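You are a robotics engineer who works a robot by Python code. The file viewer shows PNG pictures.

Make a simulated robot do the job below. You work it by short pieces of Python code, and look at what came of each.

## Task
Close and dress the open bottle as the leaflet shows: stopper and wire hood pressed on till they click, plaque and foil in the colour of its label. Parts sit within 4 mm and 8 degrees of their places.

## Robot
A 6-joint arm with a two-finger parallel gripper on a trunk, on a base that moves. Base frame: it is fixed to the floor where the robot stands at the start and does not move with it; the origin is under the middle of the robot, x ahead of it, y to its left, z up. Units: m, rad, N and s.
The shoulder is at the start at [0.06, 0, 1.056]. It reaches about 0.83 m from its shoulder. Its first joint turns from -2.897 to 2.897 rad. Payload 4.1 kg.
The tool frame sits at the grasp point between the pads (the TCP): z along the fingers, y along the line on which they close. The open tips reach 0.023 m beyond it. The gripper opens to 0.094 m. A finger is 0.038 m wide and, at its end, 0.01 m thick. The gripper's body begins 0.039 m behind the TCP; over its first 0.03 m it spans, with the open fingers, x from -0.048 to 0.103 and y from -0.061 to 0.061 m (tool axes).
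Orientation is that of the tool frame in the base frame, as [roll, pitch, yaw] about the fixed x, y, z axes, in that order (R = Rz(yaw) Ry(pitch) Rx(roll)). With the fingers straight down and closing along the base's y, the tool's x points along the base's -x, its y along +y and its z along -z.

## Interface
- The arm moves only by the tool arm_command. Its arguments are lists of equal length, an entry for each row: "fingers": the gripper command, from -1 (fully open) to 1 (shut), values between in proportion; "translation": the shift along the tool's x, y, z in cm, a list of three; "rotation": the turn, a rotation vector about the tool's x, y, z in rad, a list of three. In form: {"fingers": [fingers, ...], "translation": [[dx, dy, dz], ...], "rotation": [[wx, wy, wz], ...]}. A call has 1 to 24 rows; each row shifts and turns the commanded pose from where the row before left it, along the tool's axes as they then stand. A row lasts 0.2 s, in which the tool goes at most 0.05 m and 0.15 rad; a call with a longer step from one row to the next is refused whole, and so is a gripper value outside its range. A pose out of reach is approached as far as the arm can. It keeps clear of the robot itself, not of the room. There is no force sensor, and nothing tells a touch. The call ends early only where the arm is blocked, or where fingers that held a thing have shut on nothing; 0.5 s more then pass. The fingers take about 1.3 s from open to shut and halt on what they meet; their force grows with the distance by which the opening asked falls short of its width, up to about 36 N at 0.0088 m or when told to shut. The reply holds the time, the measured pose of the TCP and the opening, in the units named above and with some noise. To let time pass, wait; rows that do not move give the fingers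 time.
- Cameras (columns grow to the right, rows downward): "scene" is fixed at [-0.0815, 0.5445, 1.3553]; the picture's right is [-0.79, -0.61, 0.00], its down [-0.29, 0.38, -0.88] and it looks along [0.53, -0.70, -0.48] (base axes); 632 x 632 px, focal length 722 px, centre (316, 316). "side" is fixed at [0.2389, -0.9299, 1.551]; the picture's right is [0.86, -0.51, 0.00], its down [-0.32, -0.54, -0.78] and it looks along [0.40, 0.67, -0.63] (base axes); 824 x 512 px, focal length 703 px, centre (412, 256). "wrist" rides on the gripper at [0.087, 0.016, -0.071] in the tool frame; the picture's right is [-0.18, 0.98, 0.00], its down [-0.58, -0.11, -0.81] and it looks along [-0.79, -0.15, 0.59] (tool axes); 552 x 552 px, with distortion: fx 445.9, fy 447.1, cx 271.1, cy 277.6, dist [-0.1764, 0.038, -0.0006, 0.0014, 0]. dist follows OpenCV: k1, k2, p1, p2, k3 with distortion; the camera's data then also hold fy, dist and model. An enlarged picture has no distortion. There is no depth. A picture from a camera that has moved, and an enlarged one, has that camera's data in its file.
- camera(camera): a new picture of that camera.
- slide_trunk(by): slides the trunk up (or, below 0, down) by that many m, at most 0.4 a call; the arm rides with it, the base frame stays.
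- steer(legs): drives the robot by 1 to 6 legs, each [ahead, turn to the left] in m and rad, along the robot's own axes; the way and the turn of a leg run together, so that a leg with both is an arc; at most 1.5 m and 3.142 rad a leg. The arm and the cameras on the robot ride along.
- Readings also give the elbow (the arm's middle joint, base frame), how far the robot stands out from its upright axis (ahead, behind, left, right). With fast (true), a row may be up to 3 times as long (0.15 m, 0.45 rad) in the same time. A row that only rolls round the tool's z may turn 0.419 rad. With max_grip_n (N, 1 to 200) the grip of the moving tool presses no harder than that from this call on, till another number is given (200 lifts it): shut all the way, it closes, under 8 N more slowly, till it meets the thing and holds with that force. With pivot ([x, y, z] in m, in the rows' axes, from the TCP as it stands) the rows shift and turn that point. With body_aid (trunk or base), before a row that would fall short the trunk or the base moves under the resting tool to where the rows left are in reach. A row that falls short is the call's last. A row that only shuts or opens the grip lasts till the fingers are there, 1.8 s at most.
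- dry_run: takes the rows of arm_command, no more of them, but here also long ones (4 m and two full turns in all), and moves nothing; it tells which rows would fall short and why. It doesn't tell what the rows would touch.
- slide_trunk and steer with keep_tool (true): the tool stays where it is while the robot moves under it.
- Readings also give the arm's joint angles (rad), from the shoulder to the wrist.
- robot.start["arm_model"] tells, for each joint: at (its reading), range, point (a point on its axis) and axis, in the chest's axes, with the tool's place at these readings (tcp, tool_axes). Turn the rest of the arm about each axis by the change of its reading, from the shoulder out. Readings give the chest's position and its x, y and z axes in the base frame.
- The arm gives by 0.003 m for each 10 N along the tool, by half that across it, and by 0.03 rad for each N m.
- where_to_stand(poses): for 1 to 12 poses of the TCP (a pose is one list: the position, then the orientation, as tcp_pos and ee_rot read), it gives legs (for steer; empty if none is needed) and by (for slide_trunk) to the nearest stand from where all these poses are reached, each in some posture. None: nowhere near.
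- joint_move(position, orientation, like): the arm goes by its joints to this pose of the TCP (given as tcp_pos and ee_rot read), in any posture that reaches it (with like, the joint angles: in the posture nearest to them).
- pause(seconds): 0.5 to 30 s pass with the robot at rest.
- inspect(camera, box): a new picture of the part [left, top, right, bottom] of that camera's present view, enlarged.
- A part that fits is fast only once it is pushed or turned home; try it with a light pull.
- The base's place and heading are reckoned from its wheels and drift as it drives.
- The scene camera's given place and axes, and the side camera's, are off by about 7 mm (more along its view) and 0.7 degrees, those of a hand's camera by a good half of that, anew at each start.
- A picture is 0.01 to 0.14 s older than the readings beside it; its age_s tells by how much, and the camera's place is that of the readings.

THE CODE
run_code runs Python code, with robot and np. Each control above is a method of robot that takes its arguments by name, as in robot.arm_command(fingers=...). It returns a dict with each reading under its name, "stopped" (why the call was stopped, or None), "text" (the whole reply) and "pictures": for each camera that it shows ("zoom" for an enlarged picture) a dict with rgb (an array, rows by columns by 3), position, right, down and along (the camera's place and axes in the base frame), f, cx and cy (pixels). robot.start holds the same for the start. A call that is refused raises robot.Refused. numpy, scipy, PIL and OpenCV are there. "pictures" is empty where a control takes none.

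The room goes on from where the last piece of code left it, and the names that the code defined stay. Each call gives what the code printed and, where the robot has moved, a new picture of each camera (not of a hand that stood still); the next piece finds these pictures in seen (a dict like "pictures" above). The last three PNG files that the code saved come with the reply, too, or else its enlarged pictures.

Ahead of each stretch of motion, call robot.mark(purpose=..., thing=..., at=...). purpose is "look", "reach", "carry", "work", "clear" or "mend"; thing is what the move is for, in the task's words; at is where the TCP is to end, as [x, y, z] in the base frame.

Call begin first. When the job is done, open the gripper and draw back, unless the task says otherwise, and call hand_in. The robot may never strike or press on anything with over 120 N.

Request:
begin()

```text
The code runs in /workdir/runs/start0.
time: 0.0
tcp_pos: [0.1937, -0.3464, 1.0953]
ee_rot: [3.141, 0.001, 3.14]
gripper_width: 0.0941
joint angles: [1.201, 0.033, 0.0, 1.927, 0.0, 1.182, -1.201]
elbow: [0.0767, -0.044, 1.3679]
trunk travel left (down, up): [-0.486, 0.104]
robot x, y, heading: [0.0013, 0.0013, -0.001]
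stands out: [0.255, 0.255, 0.274, 0.408]
chest position: [-0.0003, -0.0002, 1.0554]
chest axes: [[1.0, 0.0, 0.0], [0.0, 1.0, 0.0], [0.0, 0.0, 1.0]]
at 0 s; pictures: scene, wrist, side
```

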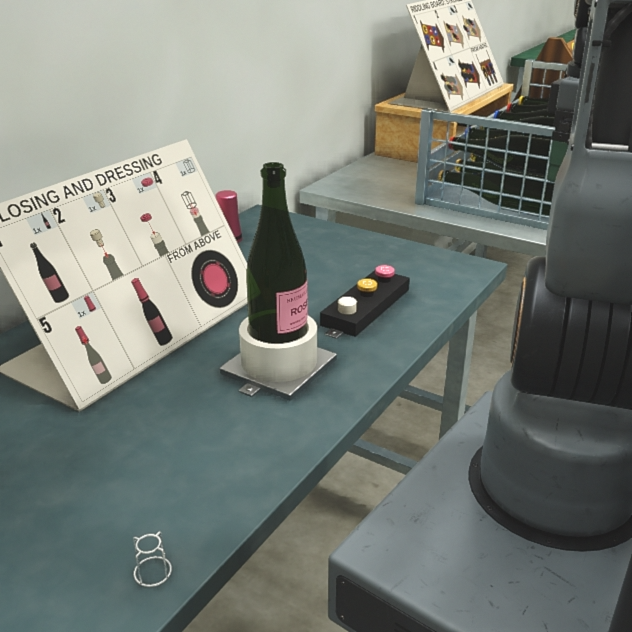

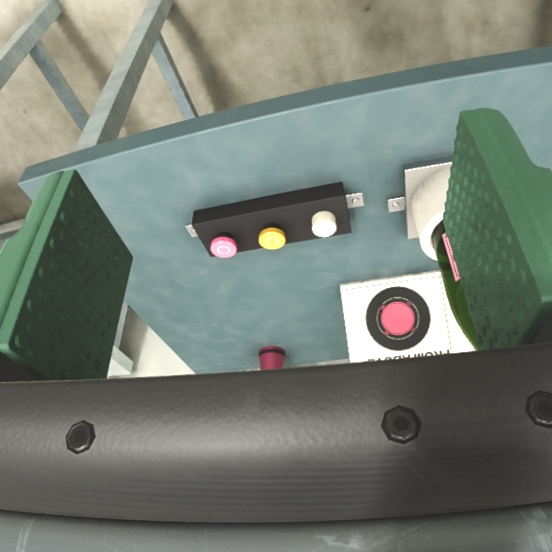

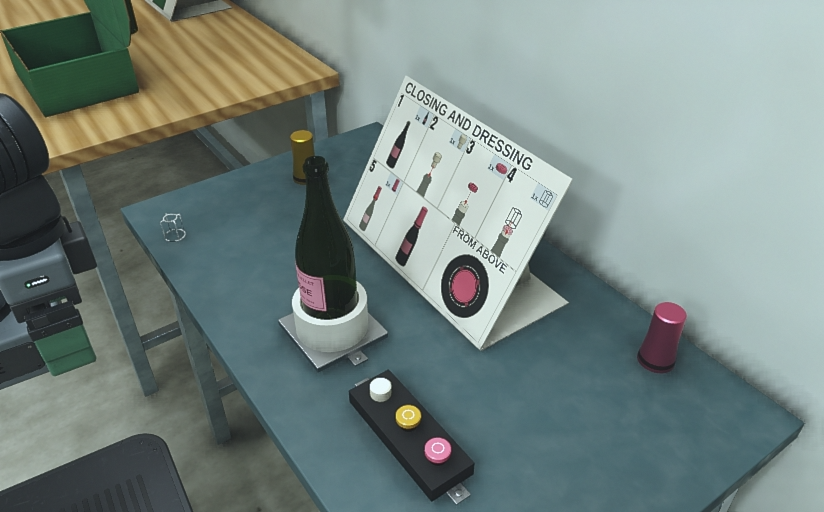

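```python
print(robot.start.keys())
for k,v in robot.start.items():
    if k not in('pictures',): print(k,v)
for c,p in robot.start['pictures'].items():
    print(c,{k:v for k,v in p.items() if k!='rgb'})
r=robot.inspect(camera='scene',box=[0,130,260,390])
r=robot.inspect(camera='side',box=[330,70,590,350])
```

```text
dict_keys(['stopped', 'text', 'time', 'tcp_pos', 'ee_rot', 'gripper_width', 'joint angles', 'elbow', 'trunk travel left (down, up)', 'robot x, y, heading', 'stands out', 'chest position', 'chest axes', 'pictures', 'arm_model'])
stopped None
text time: 0.0
tcp_pos: [0.1937, -0.3464, 1.0953]
ee_rot: [3.141, 0.001, 3.14]
gripper_width: 0.0941
joint angles: [1.201, 0.033, 0.0, 1.927, 0.0, 1.182, -1.201]
elbow: [0.0767, -0.044, 1.3679]
trunk travel left (down, up): [-0.486, 0.104]
robot x, y, heading: [0.0013, 0.0013, -0.001]
stands out: [0.255, 0.255, 0.274, 0.408]
chest position: [-0.0003, -0.0002, 1.0554]
chest axes: [[1.0, 0.0, 0.0], [0.0, 1.0, 0.0], [0.0, 0.0, 1.0]]
time 0.0
tcp_pos [0.1937, -0.3464, 1.0953]
ee_rot [3.141, 0.001, 3.14]
gripper_width 0.0941
joint angles [1.201, 0.033, 0.0, 1.927, 0.0, 1.182, -1.201]
elbow [0.0767, -0.044, 1.3679]
trunk travel left (down, up) [-0.486, 0.104]
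robot x, y, heading [0.0013, 0.0013, -0.001]
stands out [0.255, 0.255, 0.274, 0.408]
chest position [-0.0003, -0.0002, 1.0554]
chest axes [[1.0, 0.0, 0.0], [0.0, 1.0, 0.0], [0.0, 0.0, 1.0]]
arm_model {'at': [1.20061, 0.03351, 0.0, 1.92667, -0.00017, 1.18141, -1.20061], 'range': [[-2.86234, 2.86234], [-1.46608, 2.05949], [0.0, 0.0], [0.03491, 2.56563], [-2.86234, 2.86234], [-2.00713, 2.00713], [-3.00197, 3.00197]], 'point': [[0.06, 0.0, -0.1608], [0.06, 0.0, 0.0001], [0.0612, -0.0029, 0.0937], [0.0769, -0.0435, 0.3108], [0.118, -0.1493, 0.3034], [0.1947, -0.3468, 0.2165], [0.1946, -0.3468, 0.1465]], 'axis': [[0.0, 0.0, -1.0], [0.9323, 0.3618, 0.0], [0.0, 0.0, 0.0], [0.9323, 0.3618, 0.0], [0.3347, -0.8625, -0.3796], [0.9322, 0.3618, -0.0001], [-0.0001, 0.0, -1.0]], 'slides': [False, False, False, False, False, False, False], 'tcp': [0.1946, -0.3468, 0.0395], 'tool_axes': [[-1.0, 0.0, 0.0001], [0.0, 1.0, 0.0], [-0.0001, 0.0, -1.0]]}
scene {'position': array([-0.0815,  0.5445,  1.3553]), 'right': array([-0.7936, -0.6084,  0.    ]), 'down': array([-0.291 ,  0.3796, -0.8782]), 'along': array([ 0.5343, -0.697 , -0.4783]), 'f': 722.5, 'cx': 316.0, 'cy': 316.0, 'age_s': 0.03}
wrist {'position': array([ 0.1094, -0.3296,  1.1664]), 'right': array([ 0.1832,  0.9831, -0.    ]), 'down': array([ 0.5822, -0.1085,  0.8058]), 'along': array([ 0.7921, -0.1476, -0.5922]), 'f': 445.9, 'cx': 271.1, 'cy': 277.6, 'fy': 447.1, 'dist': array([-0.1764,  0.038 , -0.0006,  0.0014,  0.    ]), 'model': 'radial', 'age_s': 0.024}
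side {'position': array([ 0.2389, -0.9299,  1.551 ]), 'right': array([ 0.8604, -0.5096,  0.    ]), 'down': array([-0.3219, -0.5435, -0.7752]), 'along': array([ 0.3951,  0.667 , -0.6317]), 'f': 703.4, 'cx': 412.0, 'cy': 256.0, 'age_s': 0.046}
at 0 s; pictures: 002_zoom.png, 003_zoom.png
```

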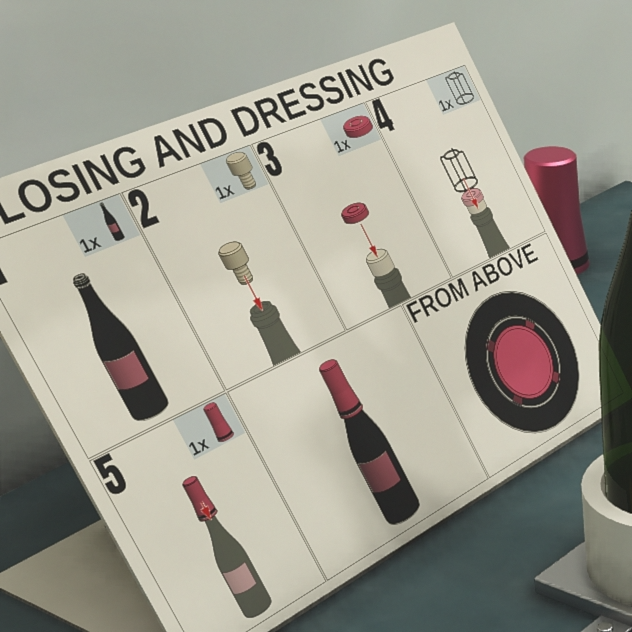

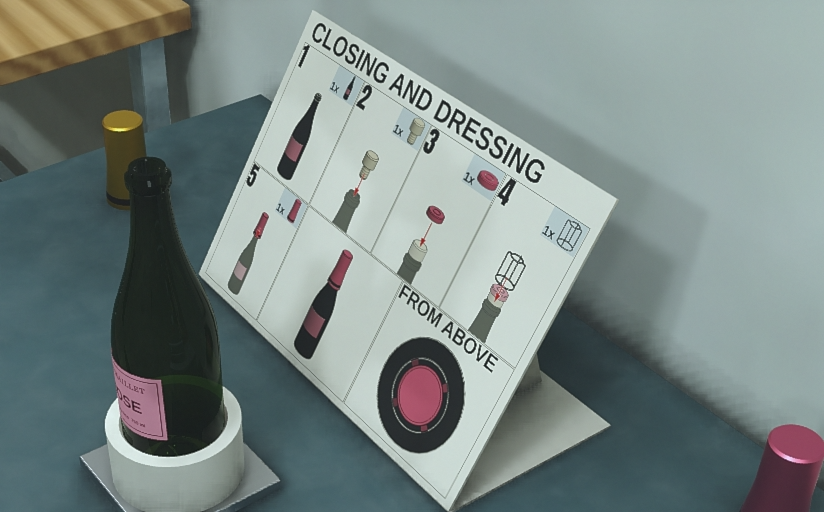

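```python
r=robot.inspect(camera='scene',box=[60,170,170,280])
r=robot.inspect(camera='scene',box=[130,145,240,255])
r=robot.inspect(camera='scene',box=[160,220,260,320])
```

```text
at 0 s; pictures: 004_zoom.png, 005_zoom.png, 006_zoom.png
```

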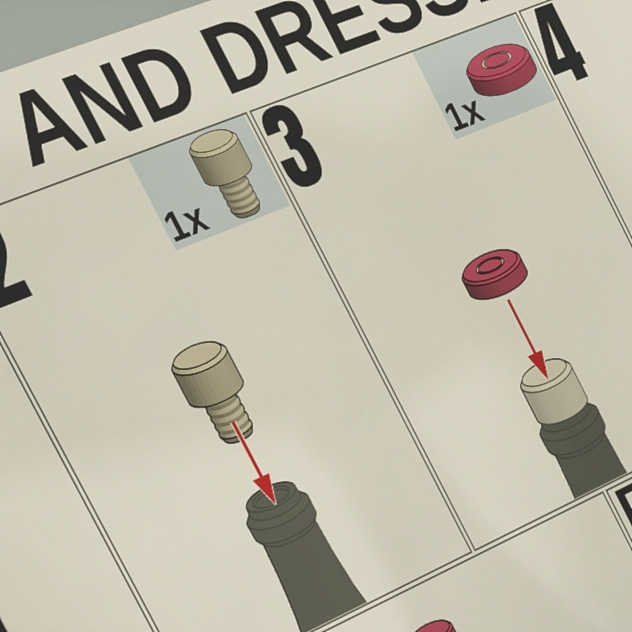

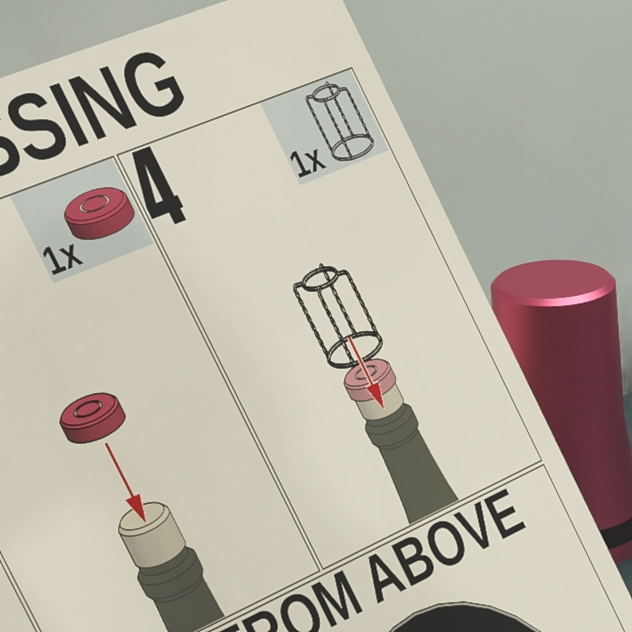

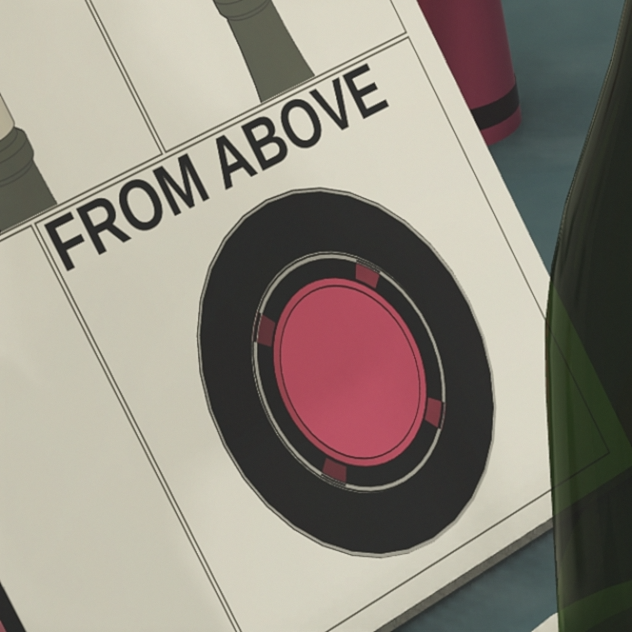

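```python
Z={}
Z['sc_tray']=robot.inspect(camera='scene',box=[310,245,420,355])['pictures']['zoom']
Z['sc_hood']=robot.inspect(camera='scene',box=[103,510,203,610])['pictures']['zoom']
Z['sc_neck']=robot.inspect(camera='scene',box=[205,145,315,255])['pictures']['zoom']
print({k:v for k,v in Z['sc_neck'].items() if k!='rgb'})
```

```text
{'position': array([-0.0815,  0.5445,  1.3553]), 'right': array([-0.7936, -0.6084,  0.    ]), 'down': array([-0.291 ,  0.3796, -0.8782]), 'along': array([ 0.5343, -0.697 , -0.4783]), 'f': 4150.9, 'cx': 637.7, 'cy': 982.5, 'age_s': 0.03}
at 0 s; pictures: 007_zoom.png, 008_zoom.png, 009_zoom.png
```

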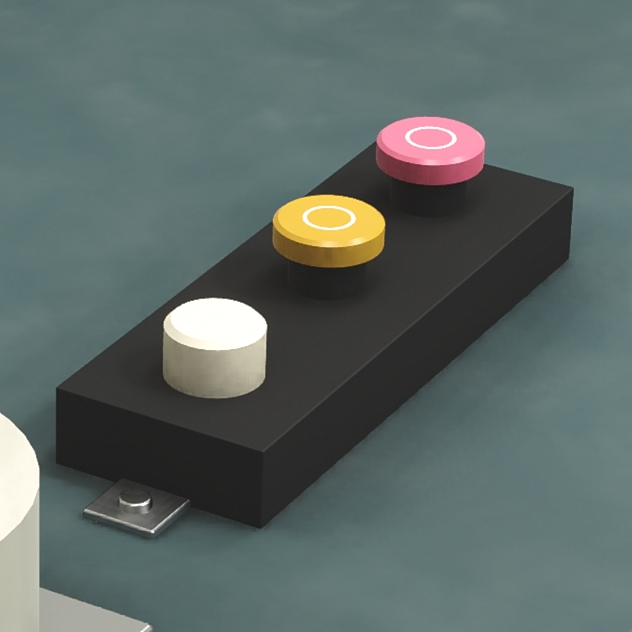

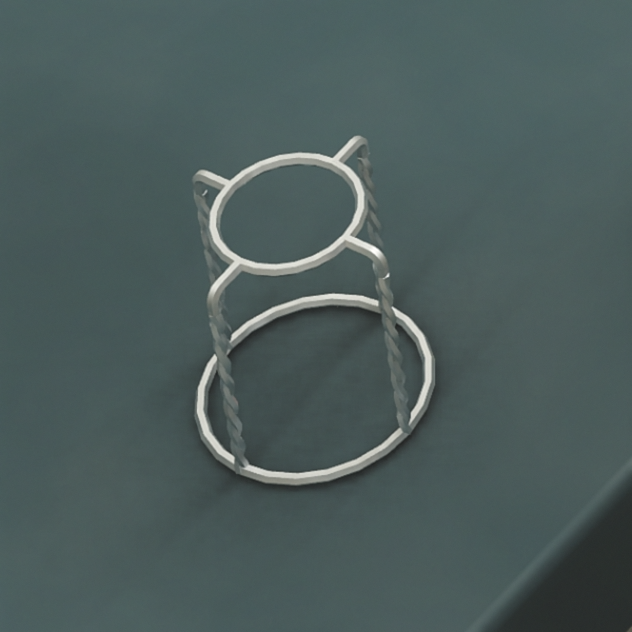

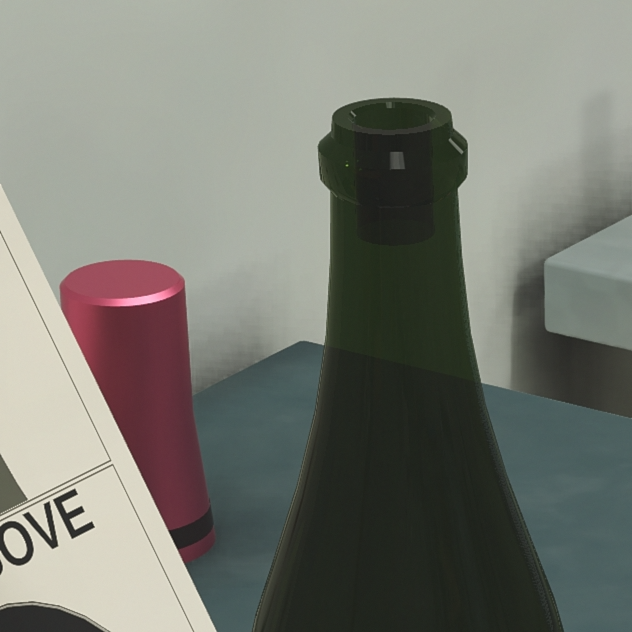

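```python
Z['si_tray']=robot.inspect(camera='side',box=[330,360,490,470])['pictures']['zoom']
Z['si_hood']=robot.inspect(camera='side',box=[123,197,223,259])['pictures']['zoom']
Z['si_neck']=robot.inspect(camera='side',box=[246,120,384,206])['pictures']['zoom']
print({k:v for k,v in Z['si_neck'].items() if k!='rgb'})
```

```text
{'position': array([ 0.2389, -0.9299,  1.551 ]), 'right': array([ 0.8604, -0.5096,  0.    ]), 'down': array([-0.3219, -0.5435, -0.7752]), 'along': array([ 0.3951,  0.667 , -0.6317]), 'f': 4187.4, 'cx': 989.5, 'cy': 809.7, 'age_s': 0.046}
at 0 s; pictures: 010_zoom.png, 011_zoom.png, 012_zoom.png
```

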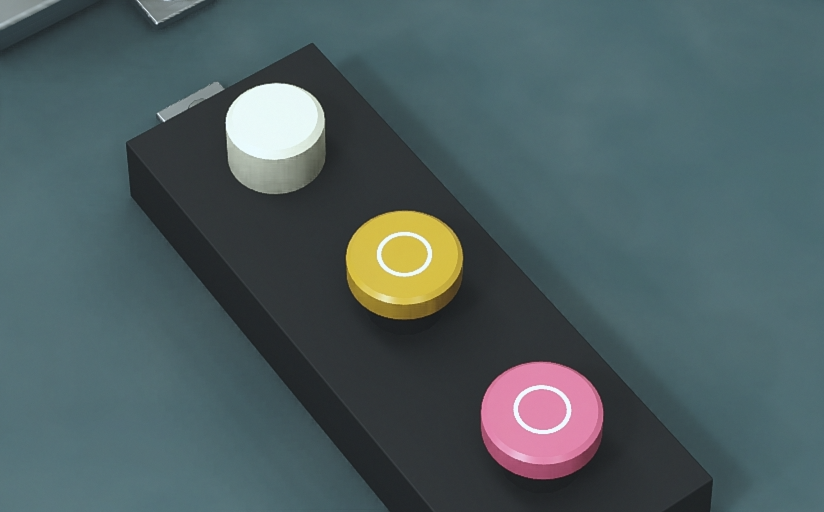

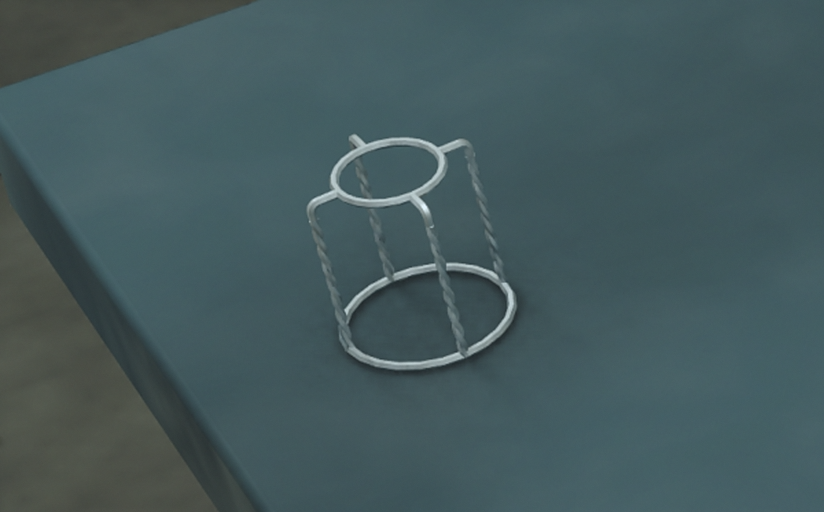

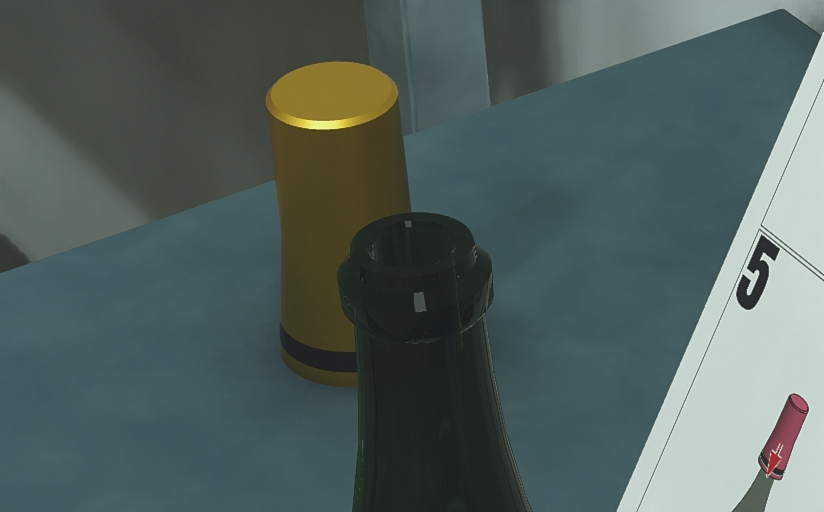

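```python
Z['w0_tray']=robot.inspect(camera='wrist',box=[180,140,370,330])['pictures']['zoom']
Z['si_foil']=robot.inspect(camera='side',box=[593,292,731,378])['pictures']['zoom']
Z['sc_base']=robot.inspect(camera='scene',box=[210,270,350,410])['pictures']['zoom']
print({k:v for k,v in Z['w0_tray'].items() if k!='rgb'})
```

```text
{'position': array([ 0.1094, -0.3296,  1.1664]), 'right': array([ 0.1832,  0.9831, -0.    ]), 'down': array([ 0.5822, -0.1085,  0.8058]), 'along': array([ 0.7921, -0.1476, -0.5922]), 'f': 1263.1, 'cx': 264.8, 'cy': 400.3, 'age_s': 0.024}
at 0 s; pictures: 013_zoom.png, 014_zoom.png, 015_zoom.png
```

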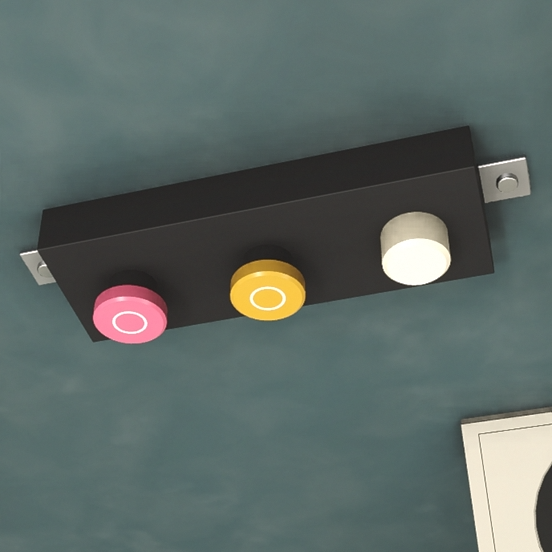

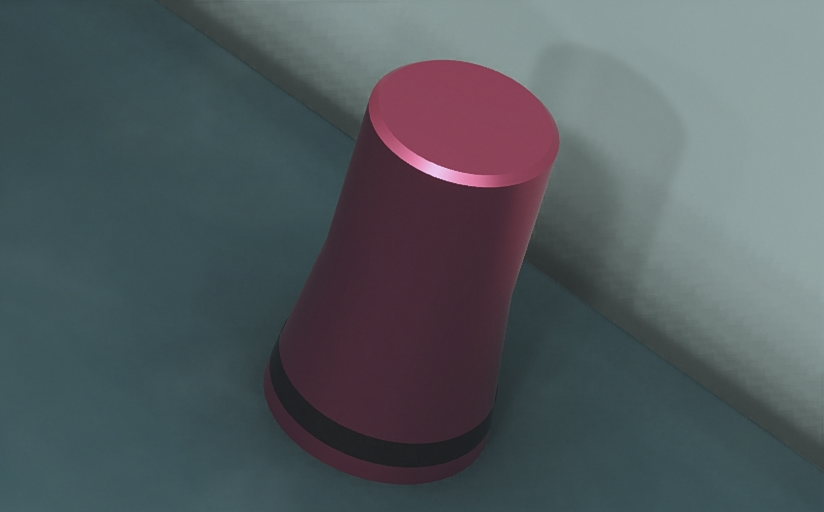

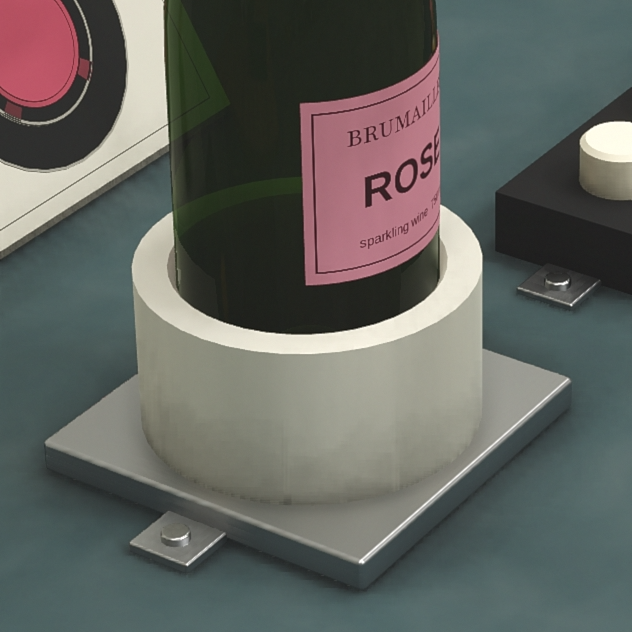

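```python
import cv2, scipy
from scipy.spatial.transform import Rotation as Rot
from scipy.optimize import least_squares
from PIL import Image
def ray(p,u,v):
    if 'dist' in p:
        K=np.array([[p['f'],0,p['cx']],[0,p['fy'],p['cy']],[0,0,1]])
        x,y=cv2.undistortPoints(np.array([[[u,v]]],float),K,p['dist'])[0,0]
    else:
        x=(u-p['cx'])/p['f']; y=(v-p['cy'])/p['f']
    d=p['along']+x*p['right']+y*p['down']
    return np.array(p['position']),d/np.linalg.norm(d)
def tri(obs):
    A=np.zeros((3,3));b=np.zeros(3);R=[]
    for p,u,v in obs:
        o,d=ray(p,u,v);M=np.eye(3)-np.outer(d,d);A+=M;b+=M@o;R.append((o,M))
    X=np.linalg.solve(A,b)
    return X,[round(float(np.linalg.norm(M@(X-o))*1000),1) for o,M in R]
def onz(p,u,v,z):
    o,d=ray(p,u,v);return o+d*(z-o[2])/d[2]
np.set_printoptions(precision=4,suppress=True,linewidth=150)
print('stopper',tri([(Z['sc_tray'],215,321),(Z['si_tray'],276,119),(Z['w0_tray'],416,262)]))
print('gold',tri([(Z['sc_tray'],329,218),(Z['si_tray'],404.5,254),(Z['w0_tray'],267.5,298)]))
print('pink',tri([(Z['sc_tray'],431,138),(Z['si_tray'],542.5,409.5),(Z['w0_tray'],129.5,322)]))
print('hoodtop',tri([(Z['sc_hood'],288,213),(Z['si_hood'],389,172)]))
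print('hoodbot',tri([(Z['sc_hood'],315,389),(Z['si_hood'],428,317)]))
print('mouth',tri([(Z['sc_neck'],391.5,116),(Z['si_neck'],412,244)]))
print('foil',tri([(Z['sc_neck'],122,279),(Z['si_foil'],464,118)]))
```

```text
stopper (array([ 0.5322, -0.3448,  0.7891]), [6.7, 4.1, 6.9])
gold (array([ 0.5379, -0.4125,  0.7948]), [6.7, 3.6, 6.8])
pink (array([ 0.5433, -0.4784,  0.7953]), [7.2, 3.2, 7.3])
hoodtop (array([0.3934, 0.2121, 0.7799]), [2.0, 2.0])
hoodbot (array([0.3935, 0.2121, 0.7386]), [1.9, 1.9])
mouth (array([ 0.5391, -0.1756,  1.0651]), [4.9, 4.9])
foil (array([ 0.9377, -0.4865,  0.8552]), [7.5, 7.5])
at 0 s; pictures: none, as the robot has not moved
```

```python
Z['si_base']=robot.inspect(camera='side',box=[255,275,415,375])['pictures']['zoom']
Z['w0_base']=robot.inspect(camera='wrist',box=[330,140,490,300])['pictures']['zoom']
Z['si_grip']=robot.inspect(camera='side',box=[0,280,160,380])['pictures']['zoom']
```

```text
at 0 s; pictures: 016_zoom.png, 017_zoom.png, 018_zoom.png
```

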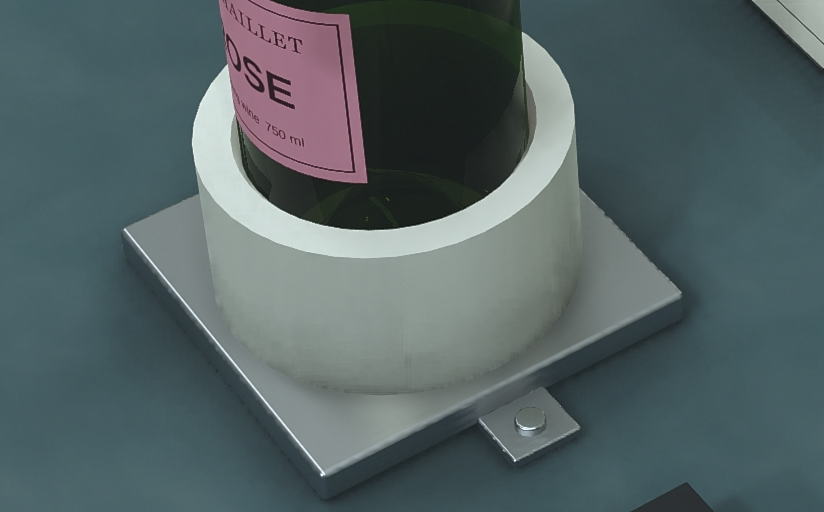

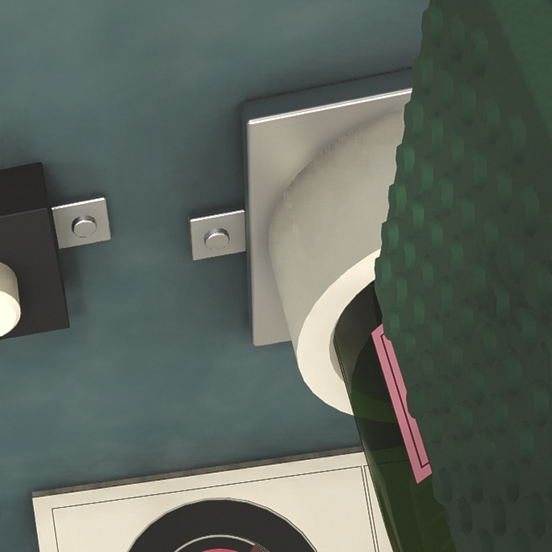

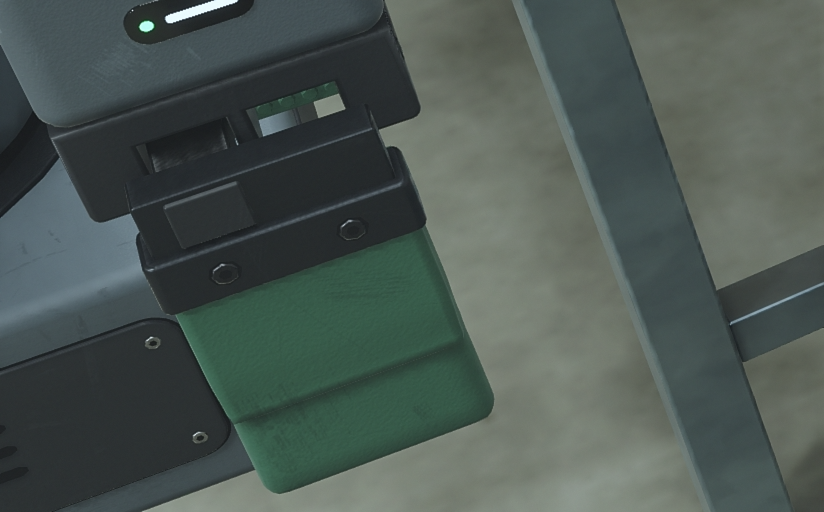

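```python
Z['w0_foil']=robot.inspect(camera='wrist',box=[245,265,365,385])['pictures']['zoom']
Z['si_leaf1']=robot.inspect(camera='side',box=[425,255,585,355])['pictures']['zoom']
Z['si_tray2']=robot.inspect(camera='side',box=[370,422,515,512])['pictures']['zoom']
```

```text
at 0 s; pictures: 019_zoom.png, 020_zoom.png, 021_zoom.png
```

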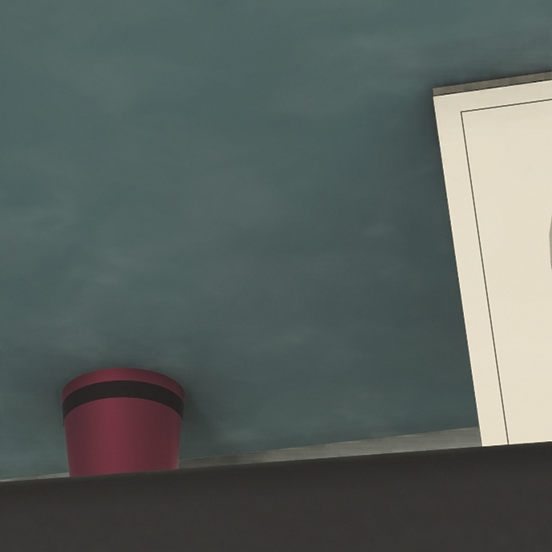

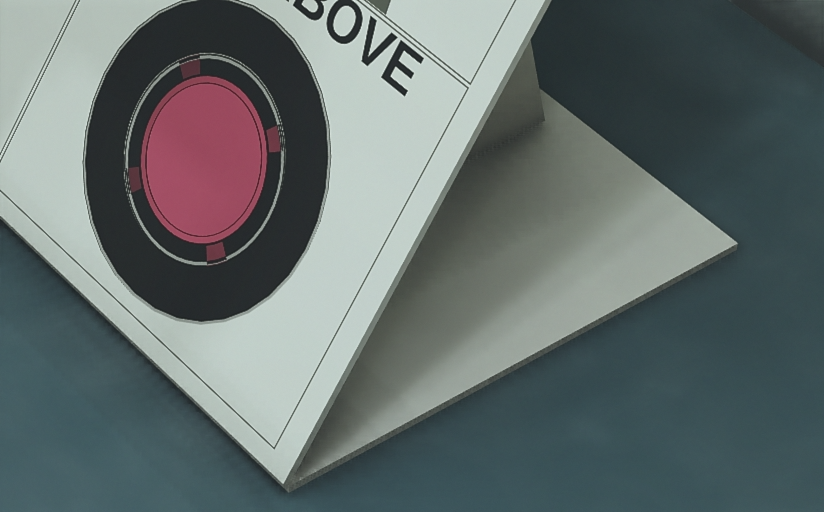

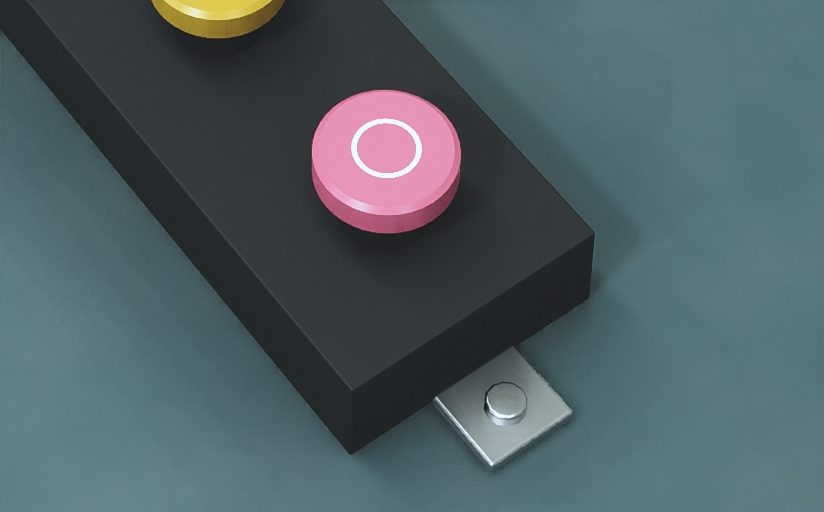

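```python
Z['si_leaf2']=robot.inspect(camera='side',box=[460,160,605,250])['pictures']['zoom']
Z['sc_leaf2']=robot.inspect(camera='scene',box=[125,130,235,240])['pictures']['zoom']
Z['sc_leaf3']=robot.inspect(camera='scene',box=[20,310,130,420])['pictures']['zoom']
```

```text
at 0 s; pictures: 022_zoom.png, 023_zoom.png, 024_zoom.png
```

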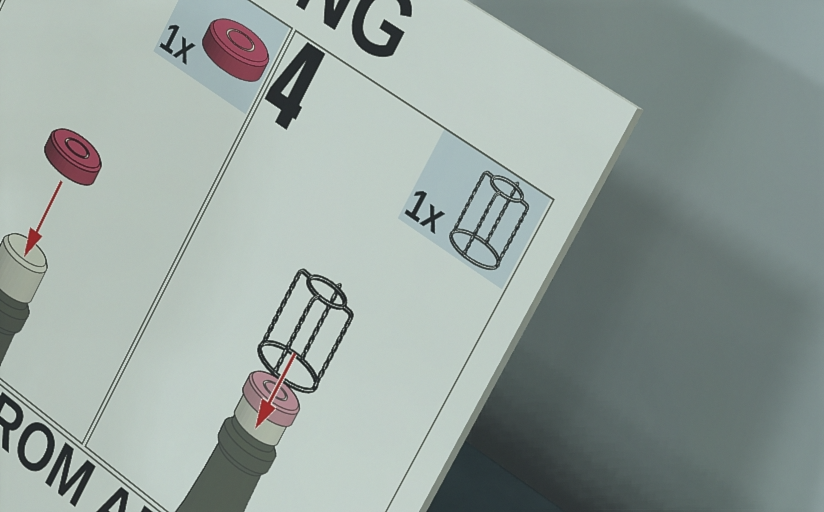

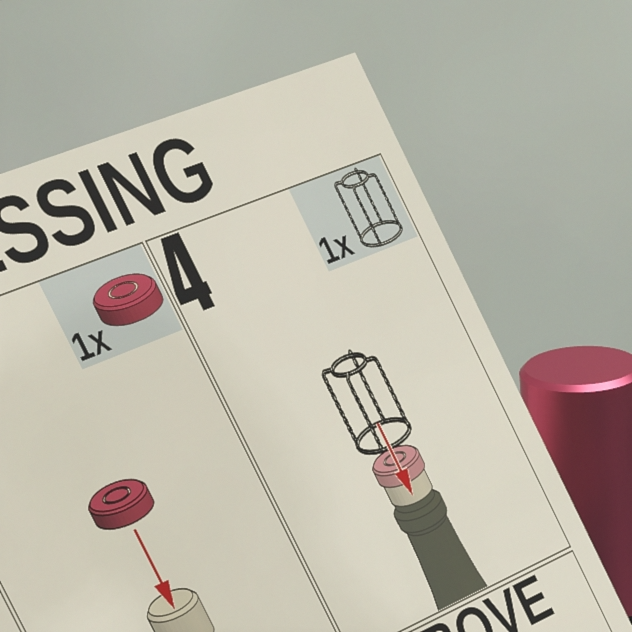

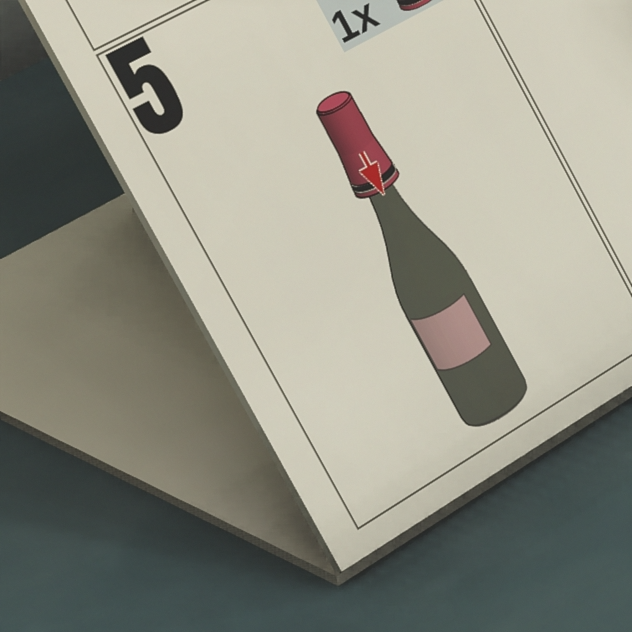

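```python
Z['si_leaf3']=robot.inspect(camera='side',box=[310,150,455,240])['pictures']['zoom']
Z['sc_corner']=robot.inspect(camera='scene',box=[420,220,530,330])['pictures']['zoom']
Z['w0_corner']=robot.inspect(camera='wrist',box=[0,140,160,300])['pictures']['zoom']
```

```text
at 0 s; pictures: 025_zoom.png, 026_zoom.png, 027_zoom.png
```

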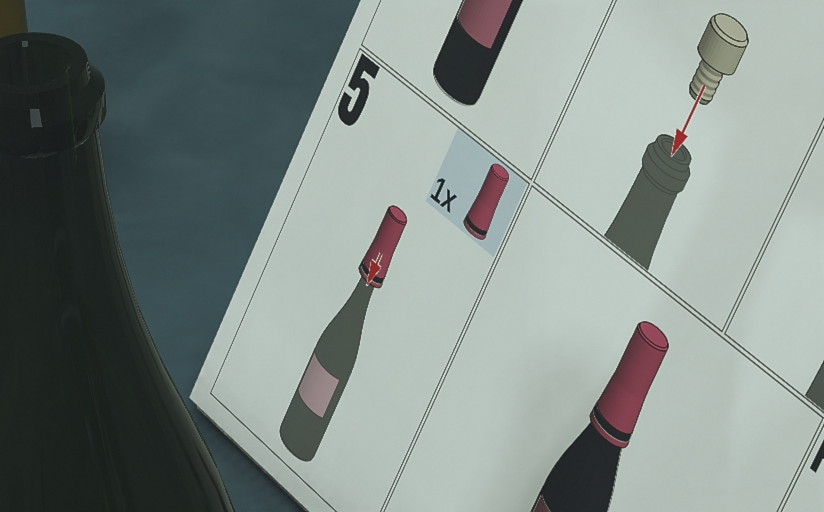

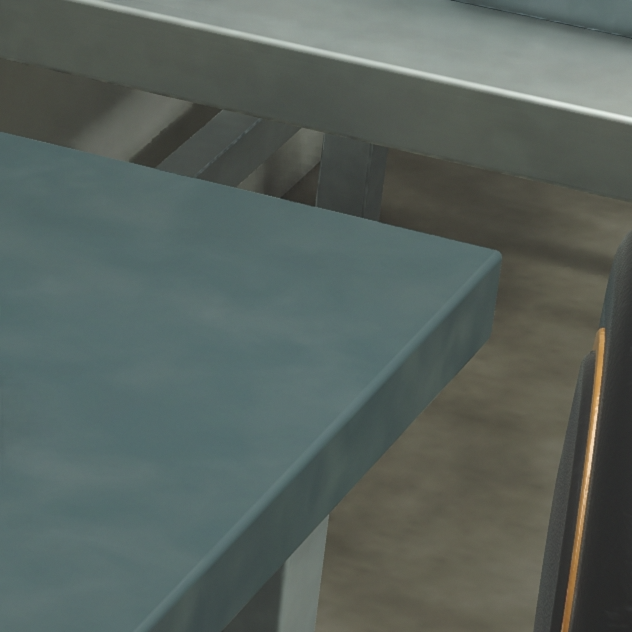

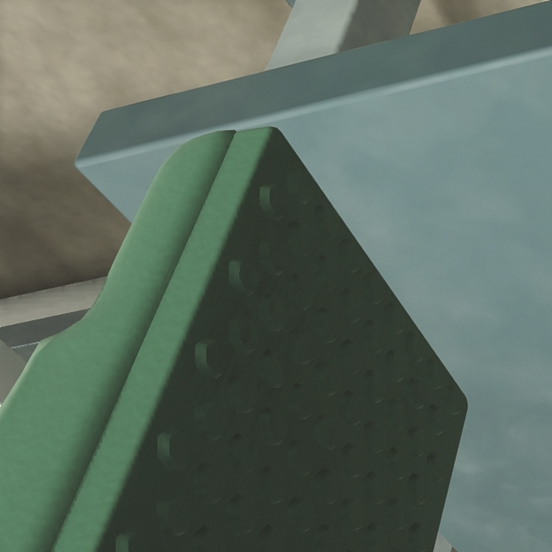

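```python
def camof(k): return {'sc':'scene','si':'side'}.get(k[:2],'wrist')
POSE={}  # picture key -> (tcp, R, width)
st=robot.start
def pose_of(r): return (np.array(r['tcp_pos']),Rot.from_euler('xyz',r['ee_rot']).as_matrix(),r['gripper_width'])
for k in Z: POSE[k]=pose_of(st)
OBS={
'stopper':[('sc_tray',215,321),('si_tray',276,118),('w0_tray',416.5,263)],
'gold':[('sc_tray',329,218),('si_tray',404.5,254),('w0_tray',267.5,298)],
'pink':[('sc_tray',431,138),('si_tray',542.5,409.5),('w0_tray',129.5,322),('si_tray2',386.5,148)],
'hoodtop':[('sc_hood',288,213),('si_hood',389,172)],
'hoodbot':[('sc_hood',315,389),('si_hood',428,317)],
'mouth':[('sc_neck',391.5,116),('si_neck',412,244)],
'foil':[('sc_neck',122.5,279),('si_foil',465,117)],
'tFL':[('sc_tray',263,452),('si_tray',126,143),('w0_tray',478,166),('w0_base',48,208)],
'tBL':[('sc_tray',56,388),('si_tray',313,43),('w0_tray',494,273),('w0_base',69,327)],
'tFR':[('sc_tray',574,187),('si_tray2',352,390),('w0_tray',38,249)],
'tBR':[('si_tray',713,479),('si_tray2',594,233),('w0_tray',93,342)],
'tFLb':[('sc_tray',261,528),('si_tray',131,196),('w0_tray',470,126),('w0_base',41,162)],
'tFRb':[('sc_tray',570,258),('si_tray2',351,455),('w0_tray',43,210)],
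'screwTL':[('sc_tray',135,496),('w0_tray',508,184),('w0_base',85,228),('sc_base',558.5,277)],
'screwPR':[('si_base',530,418),('w0_base',217.5,240)],
'pFL':[('sc_base',361,564),('si_base',123,231)],
'pFR':[('sc_base',571,378),('si_base',324,476),('w0_base',248,122)],
'pBR':[('si_base',682,293),('w0_base',254,346)],
'lBR':[('si_leaf1',275,448),('w0_foil',461,112),('w0_base',51,509),('w0_tray',479,434)],
'lTR':[('si_leaf2',554,200),('sc_leaf2',381,154)],
'lT4':[('si_leaf2',296,31),('sc_leaf2',146,241)],
'lBL':[('si_leaf3',211,394),('sc_leaf3',358,528)],
'lML':[('si_leaf3',360,49),('sc_leaf3',97,55)],
'tabFR':[('sc_corner',501,253),('w0_corner',75,164)],
}
TOBS={}  # tool points: name -> (side, [(key,u,v)])
EQZ=[('gold','pink',0),('tFL','tBL',0),('tFL','tFR',0),('tFL','tBR',0),('tFLb','tFRb',0),('tFLb','tabFR',0.0005),('hoodbot','tFLb',0.001),('pFL','pFR',0),('pFL','pBR',0),('lBR','lBL',0),('lTR','lT4',0)]
CAMS=['scene','side','wrist']
def corr(p,cam,d=None):
    d=CAL[cam] if d is None else d
    R=np.stack([p['right'],p['down'],p['along']],1)
    U,_,Vt=np.linalg.svd(R);R=U@Vt
    R2=R@Rot.from_rotvec(d[:3]).as_matrix()
    q=dict(p);q['position']=np.array(p['position'])+R@d[3:6];q['right'],q['down'],q['along']=R2.T
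    return q
def proj(q,X):
    X=np.asarray(X,float);d=X-q['position'];z=d@q['along']
    x=d@q['right']/z;y=d@q['down']/z
    if 'dist' in q:
        k1,k2,p1,p2,k3=q['dist'];r2=x*x+y*y;s=1+k1*r2+k2*r2*r2
        x,y=x*s+2*p1*x*y+p2*(r2+2*x*x),y*s+p1*(r2+2*y*y)+2*p2*x*y
    return np.stack([q['cx']+q['f']*x,q['cy']+q.get('fy',q['f'])*y],-1)
CAL={c:np.zeros(6) for c in CAMS}
def extra(P,T): return []
def bundle(verbose=True):
    global CAL,PT,TP
    names=list(OBS);tn=list(TOBS)
    X0=[tri([(corr(Z[k],camof(k)),u,v) for k,u,v in OBS[n]])[0] for n in names]
    T0=[TOBS[n][2] for n in tn]
    x0=np.concatenate([CAL[c] for c in CAMS]+X0+T0)
    def unpack(x):
        C={c:x[6*i:6*i+6] for i,c in enumerate(CAMS)}
        P={n:x[18+3*i:21+3*i] for i,n in enumerate(names)};o=18+3*len(names)
        T={n:x[o+3*i:o+3*i+3] for i,n in enumerate(tn)}
        return C,P,T
    def res(x,rep=False):
        C,P,T=unpack(x);r=[];Q={}
        def q(k):
            if k not in Q: Q[k]=corr(Z[k],camof(k),C[camof(k)])
            return Q[k]
        for n in names:
            for k,u,v in OBS[n]:
                qq=q(k);e=(proj(qq,P[n])-[u,v])/qq['f']*((P[n]-qq['position'])@qq['along'])
                r+=list(e/(0.0008 if camof(k)=='wrist' else 0.0003))
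                if rep and np.linalg.norm(e)>0.0006: print('  big',n,k,e*1000)
        for n in tn:
            s=TOBS[n][0]
            for k,u,v in TOBS[n][1]:
                t,R,w=POSE[k];X=t+R@(T[n]+[0,s*w/2,0])
                qq=q(k);e=(proj(qq,X)-[u,v])/qq['f']*((X-qq['position'])@qq['along'])
                r+=list(e/0.0005)
                if rep and np.linalg.norm(e)>0.0006: print('  big',n,k,e*1000)
            r+=list((T[n]-TOBS[n][2])/0.02)
        for a,b,dz in EQZ: r.append((P[a][2]-P[b][2]-dz)/0.0005)
        r+=list((P['mouth'][:2]-(P['pFL'][:2]+P['pBR'][:2])/2)/0.0015)
        for c in CAMS:
            s=0.55 if c=='wrist' else 1
            r+=list(C[c][:3]/(0.008*s))+list(C[c][3:]/(np.array([0.005,0.005,0.008])*s))
        r+=list(extra(P,T))
        return np.array(r)
    s=least_squares(res,x0,x_scale=0.001)
    CAL,PT,TP=unpack(s.x);res(s.x,verbose)
    cov=np.linalg.inv(s.jac.T@s.jac);sd=np.sqrt(np.diag(cov));_,SP,ST=unpack(sd)
    print('cost',s.cost,len(s.fun)-len(x0))
    for c in CAMS: print(c,np.degrees(CAL[c][:3]),CAL[c][3:]*1000)
    if verbose:
        for n in names: print(n,PT[n],np.round(SP[n]*1000,1))
        for n in tn: print(n,TP[n],np.round(ST[n]*1000,1))
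bundle()
```

```text
big tFL w0_tray [-1.2863 -0.2318]
  big tFLb w0_tray [-0.5076 -0.4279]
  big pBR w0_base [ 0.6318 -0.2891]
cost 11.084735885442342 73
scene [-0.9067  0.104   0.0328] [-4.0921 -4.8328  1.4825]
side [ 0.162  -0.1012  0.2996] [-3.3843 -1.3207 -4.2287]
wrist [-0.0301  0.242  -0.2392] [-0.5746 -1.7399  1.8305]
stopper [ 0.5309 -0.338   0.7834] [3.7 2.9 3.8]
gold [ 0.5365 -0.4059  0.7882] [3.7 3.  3.7]
pink [ 0.542  -0.4719  0.7882] [3.7 3.1 3.7]
hoodtop [0.3885 0.2224 0.7828] [3.6 4.1 3.8]
hoodbot [0.3885 0.2226 0.7413] [3.6 4.1 4. ]
mouth [ 0.5363 -0.164   1.0608] [3.5 3.  3. ]
foil [ 0.9392 -0.4793  0.8423] [5.5 3.7 4. ]
tFL [ 0.4932 -0.309   0.7658] [3.6 2.9 3.8]
tBL [ 0.5628 -0.3032  0.7657] [3.8 2.9 3.8]
tFR [ 0.5101 -0.5086  0.766 ] [3.7 3.1 3.8]
tBR [ 0.5796 -0.5027  0.7658] [3.9 3.2 3.8]
tFLb [ 0.4931 -0.3092  0.7404] [3.6 2.9 3.9]
tFRb [ 0.51   -0.5088  0.7405] [3.7 3.2 3.9]
screwTL [ 0.5267 -0.2937  0.7463] [3.7 2.9 3.9]
screwPR [ 0.5426 -0.2408  0.7464] [3.8 3.1 4.1]
pFL [ 0.4667 -0.1056  0.7509] [3.5 3.1 3.9]
pFR [ 0.4777 -0.2341  0.7513] [3.5 2.9 3.9]
pBR [ 0.6059 -0.2224  0.7511] [4.  3.1 3.9]
lBR [ 0.7168 -0.3158  0.7513] [4.5 3.2 4.1]
lTR [ 0.848  -0.3069  0.9792] [4.9 3.4 3.4]
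lT4 [ 0.8411 -0.2073  0.9793] [4.9 3.4 3.4]
lBL [0.6882 0.0862 0.7515] [4.5 3.9 4.1]
lML [0.7535 0.0909 0.8648] [4.7 4.  3.7]
tabFR [ 0.4132 -0.7257  0.7398] [3.6 4.1 4. ]
at 0 s; pictures: none, as the robot has not moved
```

```python
def Q(k): return corr(Z[k],camof(k))
def rad(k,u,v,c):
    # distance of the ray from the vertical axis through c, and the height of closest approach
    o,d=ray(Q(k),u,v);t=((c[:2]-o[:2])@d[:2])/(d[:2]@d[:2]);X=o+t*d
    return round(float(np.linalg.norm(X[:2]-c[:2]))*1000,1),round(float(X[2]),4)
def zfront(k,u,v,c,r,far=False):
    o,d=ray(Q(k),u,v);a=d[:2]@d[:2];b=2*(o[:2]-c[:2])@d[:2];cc=(o[:2]-c[:2])@(o[:2]-c[:2])-r*r
    t=(-b+(1 if far else -1)*np.sqrt(b*b-4*a*cc))/(2*a);return round(float((o+t*d)[2]),4)
c=PT['stopper'];print('stopper',rad('sc_tray',163,345,c),rad('sc_tray',267,345,c),rad('si_tray',226.5,140,c),rad('si_tray',325.5,140,c),zfront('sc_tray',215,396,c,0.0152),zfront('si_tray',277,193.5,c,0.0152))
c=PT['pink'];print('pink',rad('sc_tray',376,150,c),rad('sc_tray',485,150,c),rad('si_tray2',312,160,c),rad('si_tray2',461,160,c),zfront('sc_tray',430,185,c,0.0173),zfront('si_tray2',386,233,c,0.0173), 'post',rad('sc_tray',391,192,c),rad('sc_tray',467,192,c))
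c=PT['mouth'];print('lip',rad('sc_neck',332,118,c),rad('sc_neck',451,116,c),'bore',rad('sc_neck',350,116,c),rad('sc_neck',434,116,c),'bore2',rad('sc_neck',357,200,c),rad('sc_neck',434,200,c),'ring',rad('sc_neck',318.5,155,c),rad('sc_neck',467.5,150,c),rad('sc_neck',320,175,c),'neck',rad('sc_neck',331,200,c),rad('sc_neck',458,195,c),rad('sc_neck',327,340,c),rad('sc_neck',471,340,c))
c=PT['foil'];print('foil',rad('si_foil',369,108,c),rad('si_foil',559,148,c),rad('si_foil',328,240,c),rad('si_foil',513,290,c),rad('si_foil',265,375,c),rad('si_foil',491,435,c))
c=PT['hoodtop']
for u,v in [(241,471),(406,431)]: X=onz(Q('sc_hood'),u,v,0.742);print('leg',X-c,np.degrees(np.arctan2(*(X-c)[1::-1])),np.linalg.norm((X-c)[:2]))
for u,v in [(349,349),(464,354),(503,282),(390,279)]: X=onz(Q('si_hood'),u,v,0.742);print('leg',X-c,np.degrees(np.arctan2(*(X-c)[1::-1])),np.linalg.norm((X-c)[:2]))
print('hood ring outer',rad('sc_hood',195,410,c),rad('sc_hood',436,370,c),'inner',rad('sc_hood',206,405,c),'top',rad('sc_hood',209,225,c),'legs outer',rad('si_hood',307,215,c),rad('si_hood',475,150,c))
S0=corr(st['pictures']['side'],'side');C0=corr(st['pictures']['scene'],'scene')
for u,v in [(121,210),(378,122),(803,425),(315,511)]: print('table',onz(S0,u,v,0.740))
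print('leaflet foot',onz(S0,568,302,0.742),onz(S0,481,349,0.742))
```

```text
stopper (15.1, 0.7752) (15.4, 0.776) (15.5, 0.7751) (14.9, 0.7723) 0.7668 0.7664
pink (17.1, 0.7832) (17.1, 0.785) (17.0, 0.7833) (17.0, 0.7857) 0.7802 0.7806 post (11.8, 0.7686) (12.3, 0.7699)
lip (13.7, 1.0606) (13.8, 1.0606) bore (9.5, 1.061) (9.9, 1.0606) bore2 (8.6, 1.0408) (9.4, 1.0404) ring (17.1, 1.0519) (17.4, 1.0524) (17.0, 1.0471) neck (14.6, 1.041) (15.0, 1.0416) (16.8, 1.0065) (17.3, 1.0058)
foil (21.9, 0.8366) (22.6, 0.8419) (22.5, 0.7901) (22.9, 0.7927) (28.2, 0.7377) (28.9, 0.7424)
leg [-0.0038  0.0194 -0.0408] 100.93948918737269 0.01977205720687386
leg [-0.0193 -0.0028 -0.0408] -171.75564509817812 0.01951982329950166
leg [-0.0193 -0.0034 -0.0408] -169.8622618220115 0.019583215806360348
leg [ 0.0029 -0.019  -0.0408] -81.34527819886402 0.01925746681238568
leg [ 0.0187  0.0035 -0.0408] 10.685034121965355 0.019036393804339632
leg [-0.0036  0.0184 -0.0408] 101.14736973451342 0.01873503742435962
hood ring outer (19.8, 0.7439) (20.0, 0.7395) inner (17.9, 0.7443) top (12.6, 0.7844) legs outer (19.5, 0.7767) (19.4, 0.7837)
table [0.3198 0.3644 0.74  ]
table [0.9372 0.4187 0.74  ]
table [ 1.0246 -0.6759  0.74  ]
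table [ 0.3762 -0.443   0.74  ]
leaflet foot [ 0.9071 -0.3092  0.742 ] [ 0.7181 -0.3224  0.742 ]
at 0 s; pictures: none, as the robot has not moved
```

```python
from scipy.interpolate import CubicSpline, PchipInterpolator
from scipy.spatial.transform import Slerp
RD=np.diag([-1.,1,-1])
def Rtool(yaw=0,tilt=0):
    # tilt>0: fingers lean forward (away from the robot)
    return Rot.from_euler('z',yaw,degrees=True).as_matrix()@Rot.from_euler('y',-tilt,degrees=True).as_matrix()@RD
def fw(w): return float(np.clip(1-2*w/0.094,-1,1))
def meas(n=12):
    rs=[robot.inspect(camera='side',box=[0,0,824,512]) if False else robot.camera(camera='side') for _ in range(n)]
    P=np.array([r['tcp_pos'] for r in rs]);R=Rot.from_euler('xyz',[r['ee_rot'] for r in rs]).mean().as_matrix()
    return P.mean(0),R,float(np.mean([r['gripper_width'] for r in rs])),P.std(0),rs[-1]
r=robot.camera(camera='side');print(r['text'])
r=robot.camera(camera='side');print(r['text'])
r=robot.dry_run(fingers=[-1],translation=[[0,0,0]],rotation=[[0,0,0]]);print(r)
```

```text
taken
taken
{'stopped': None, 'text': 'every row is in reach', 'every row is in reach': '', 'pictures': {}}
at 0 s; pictures: scene, wrist, side
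```

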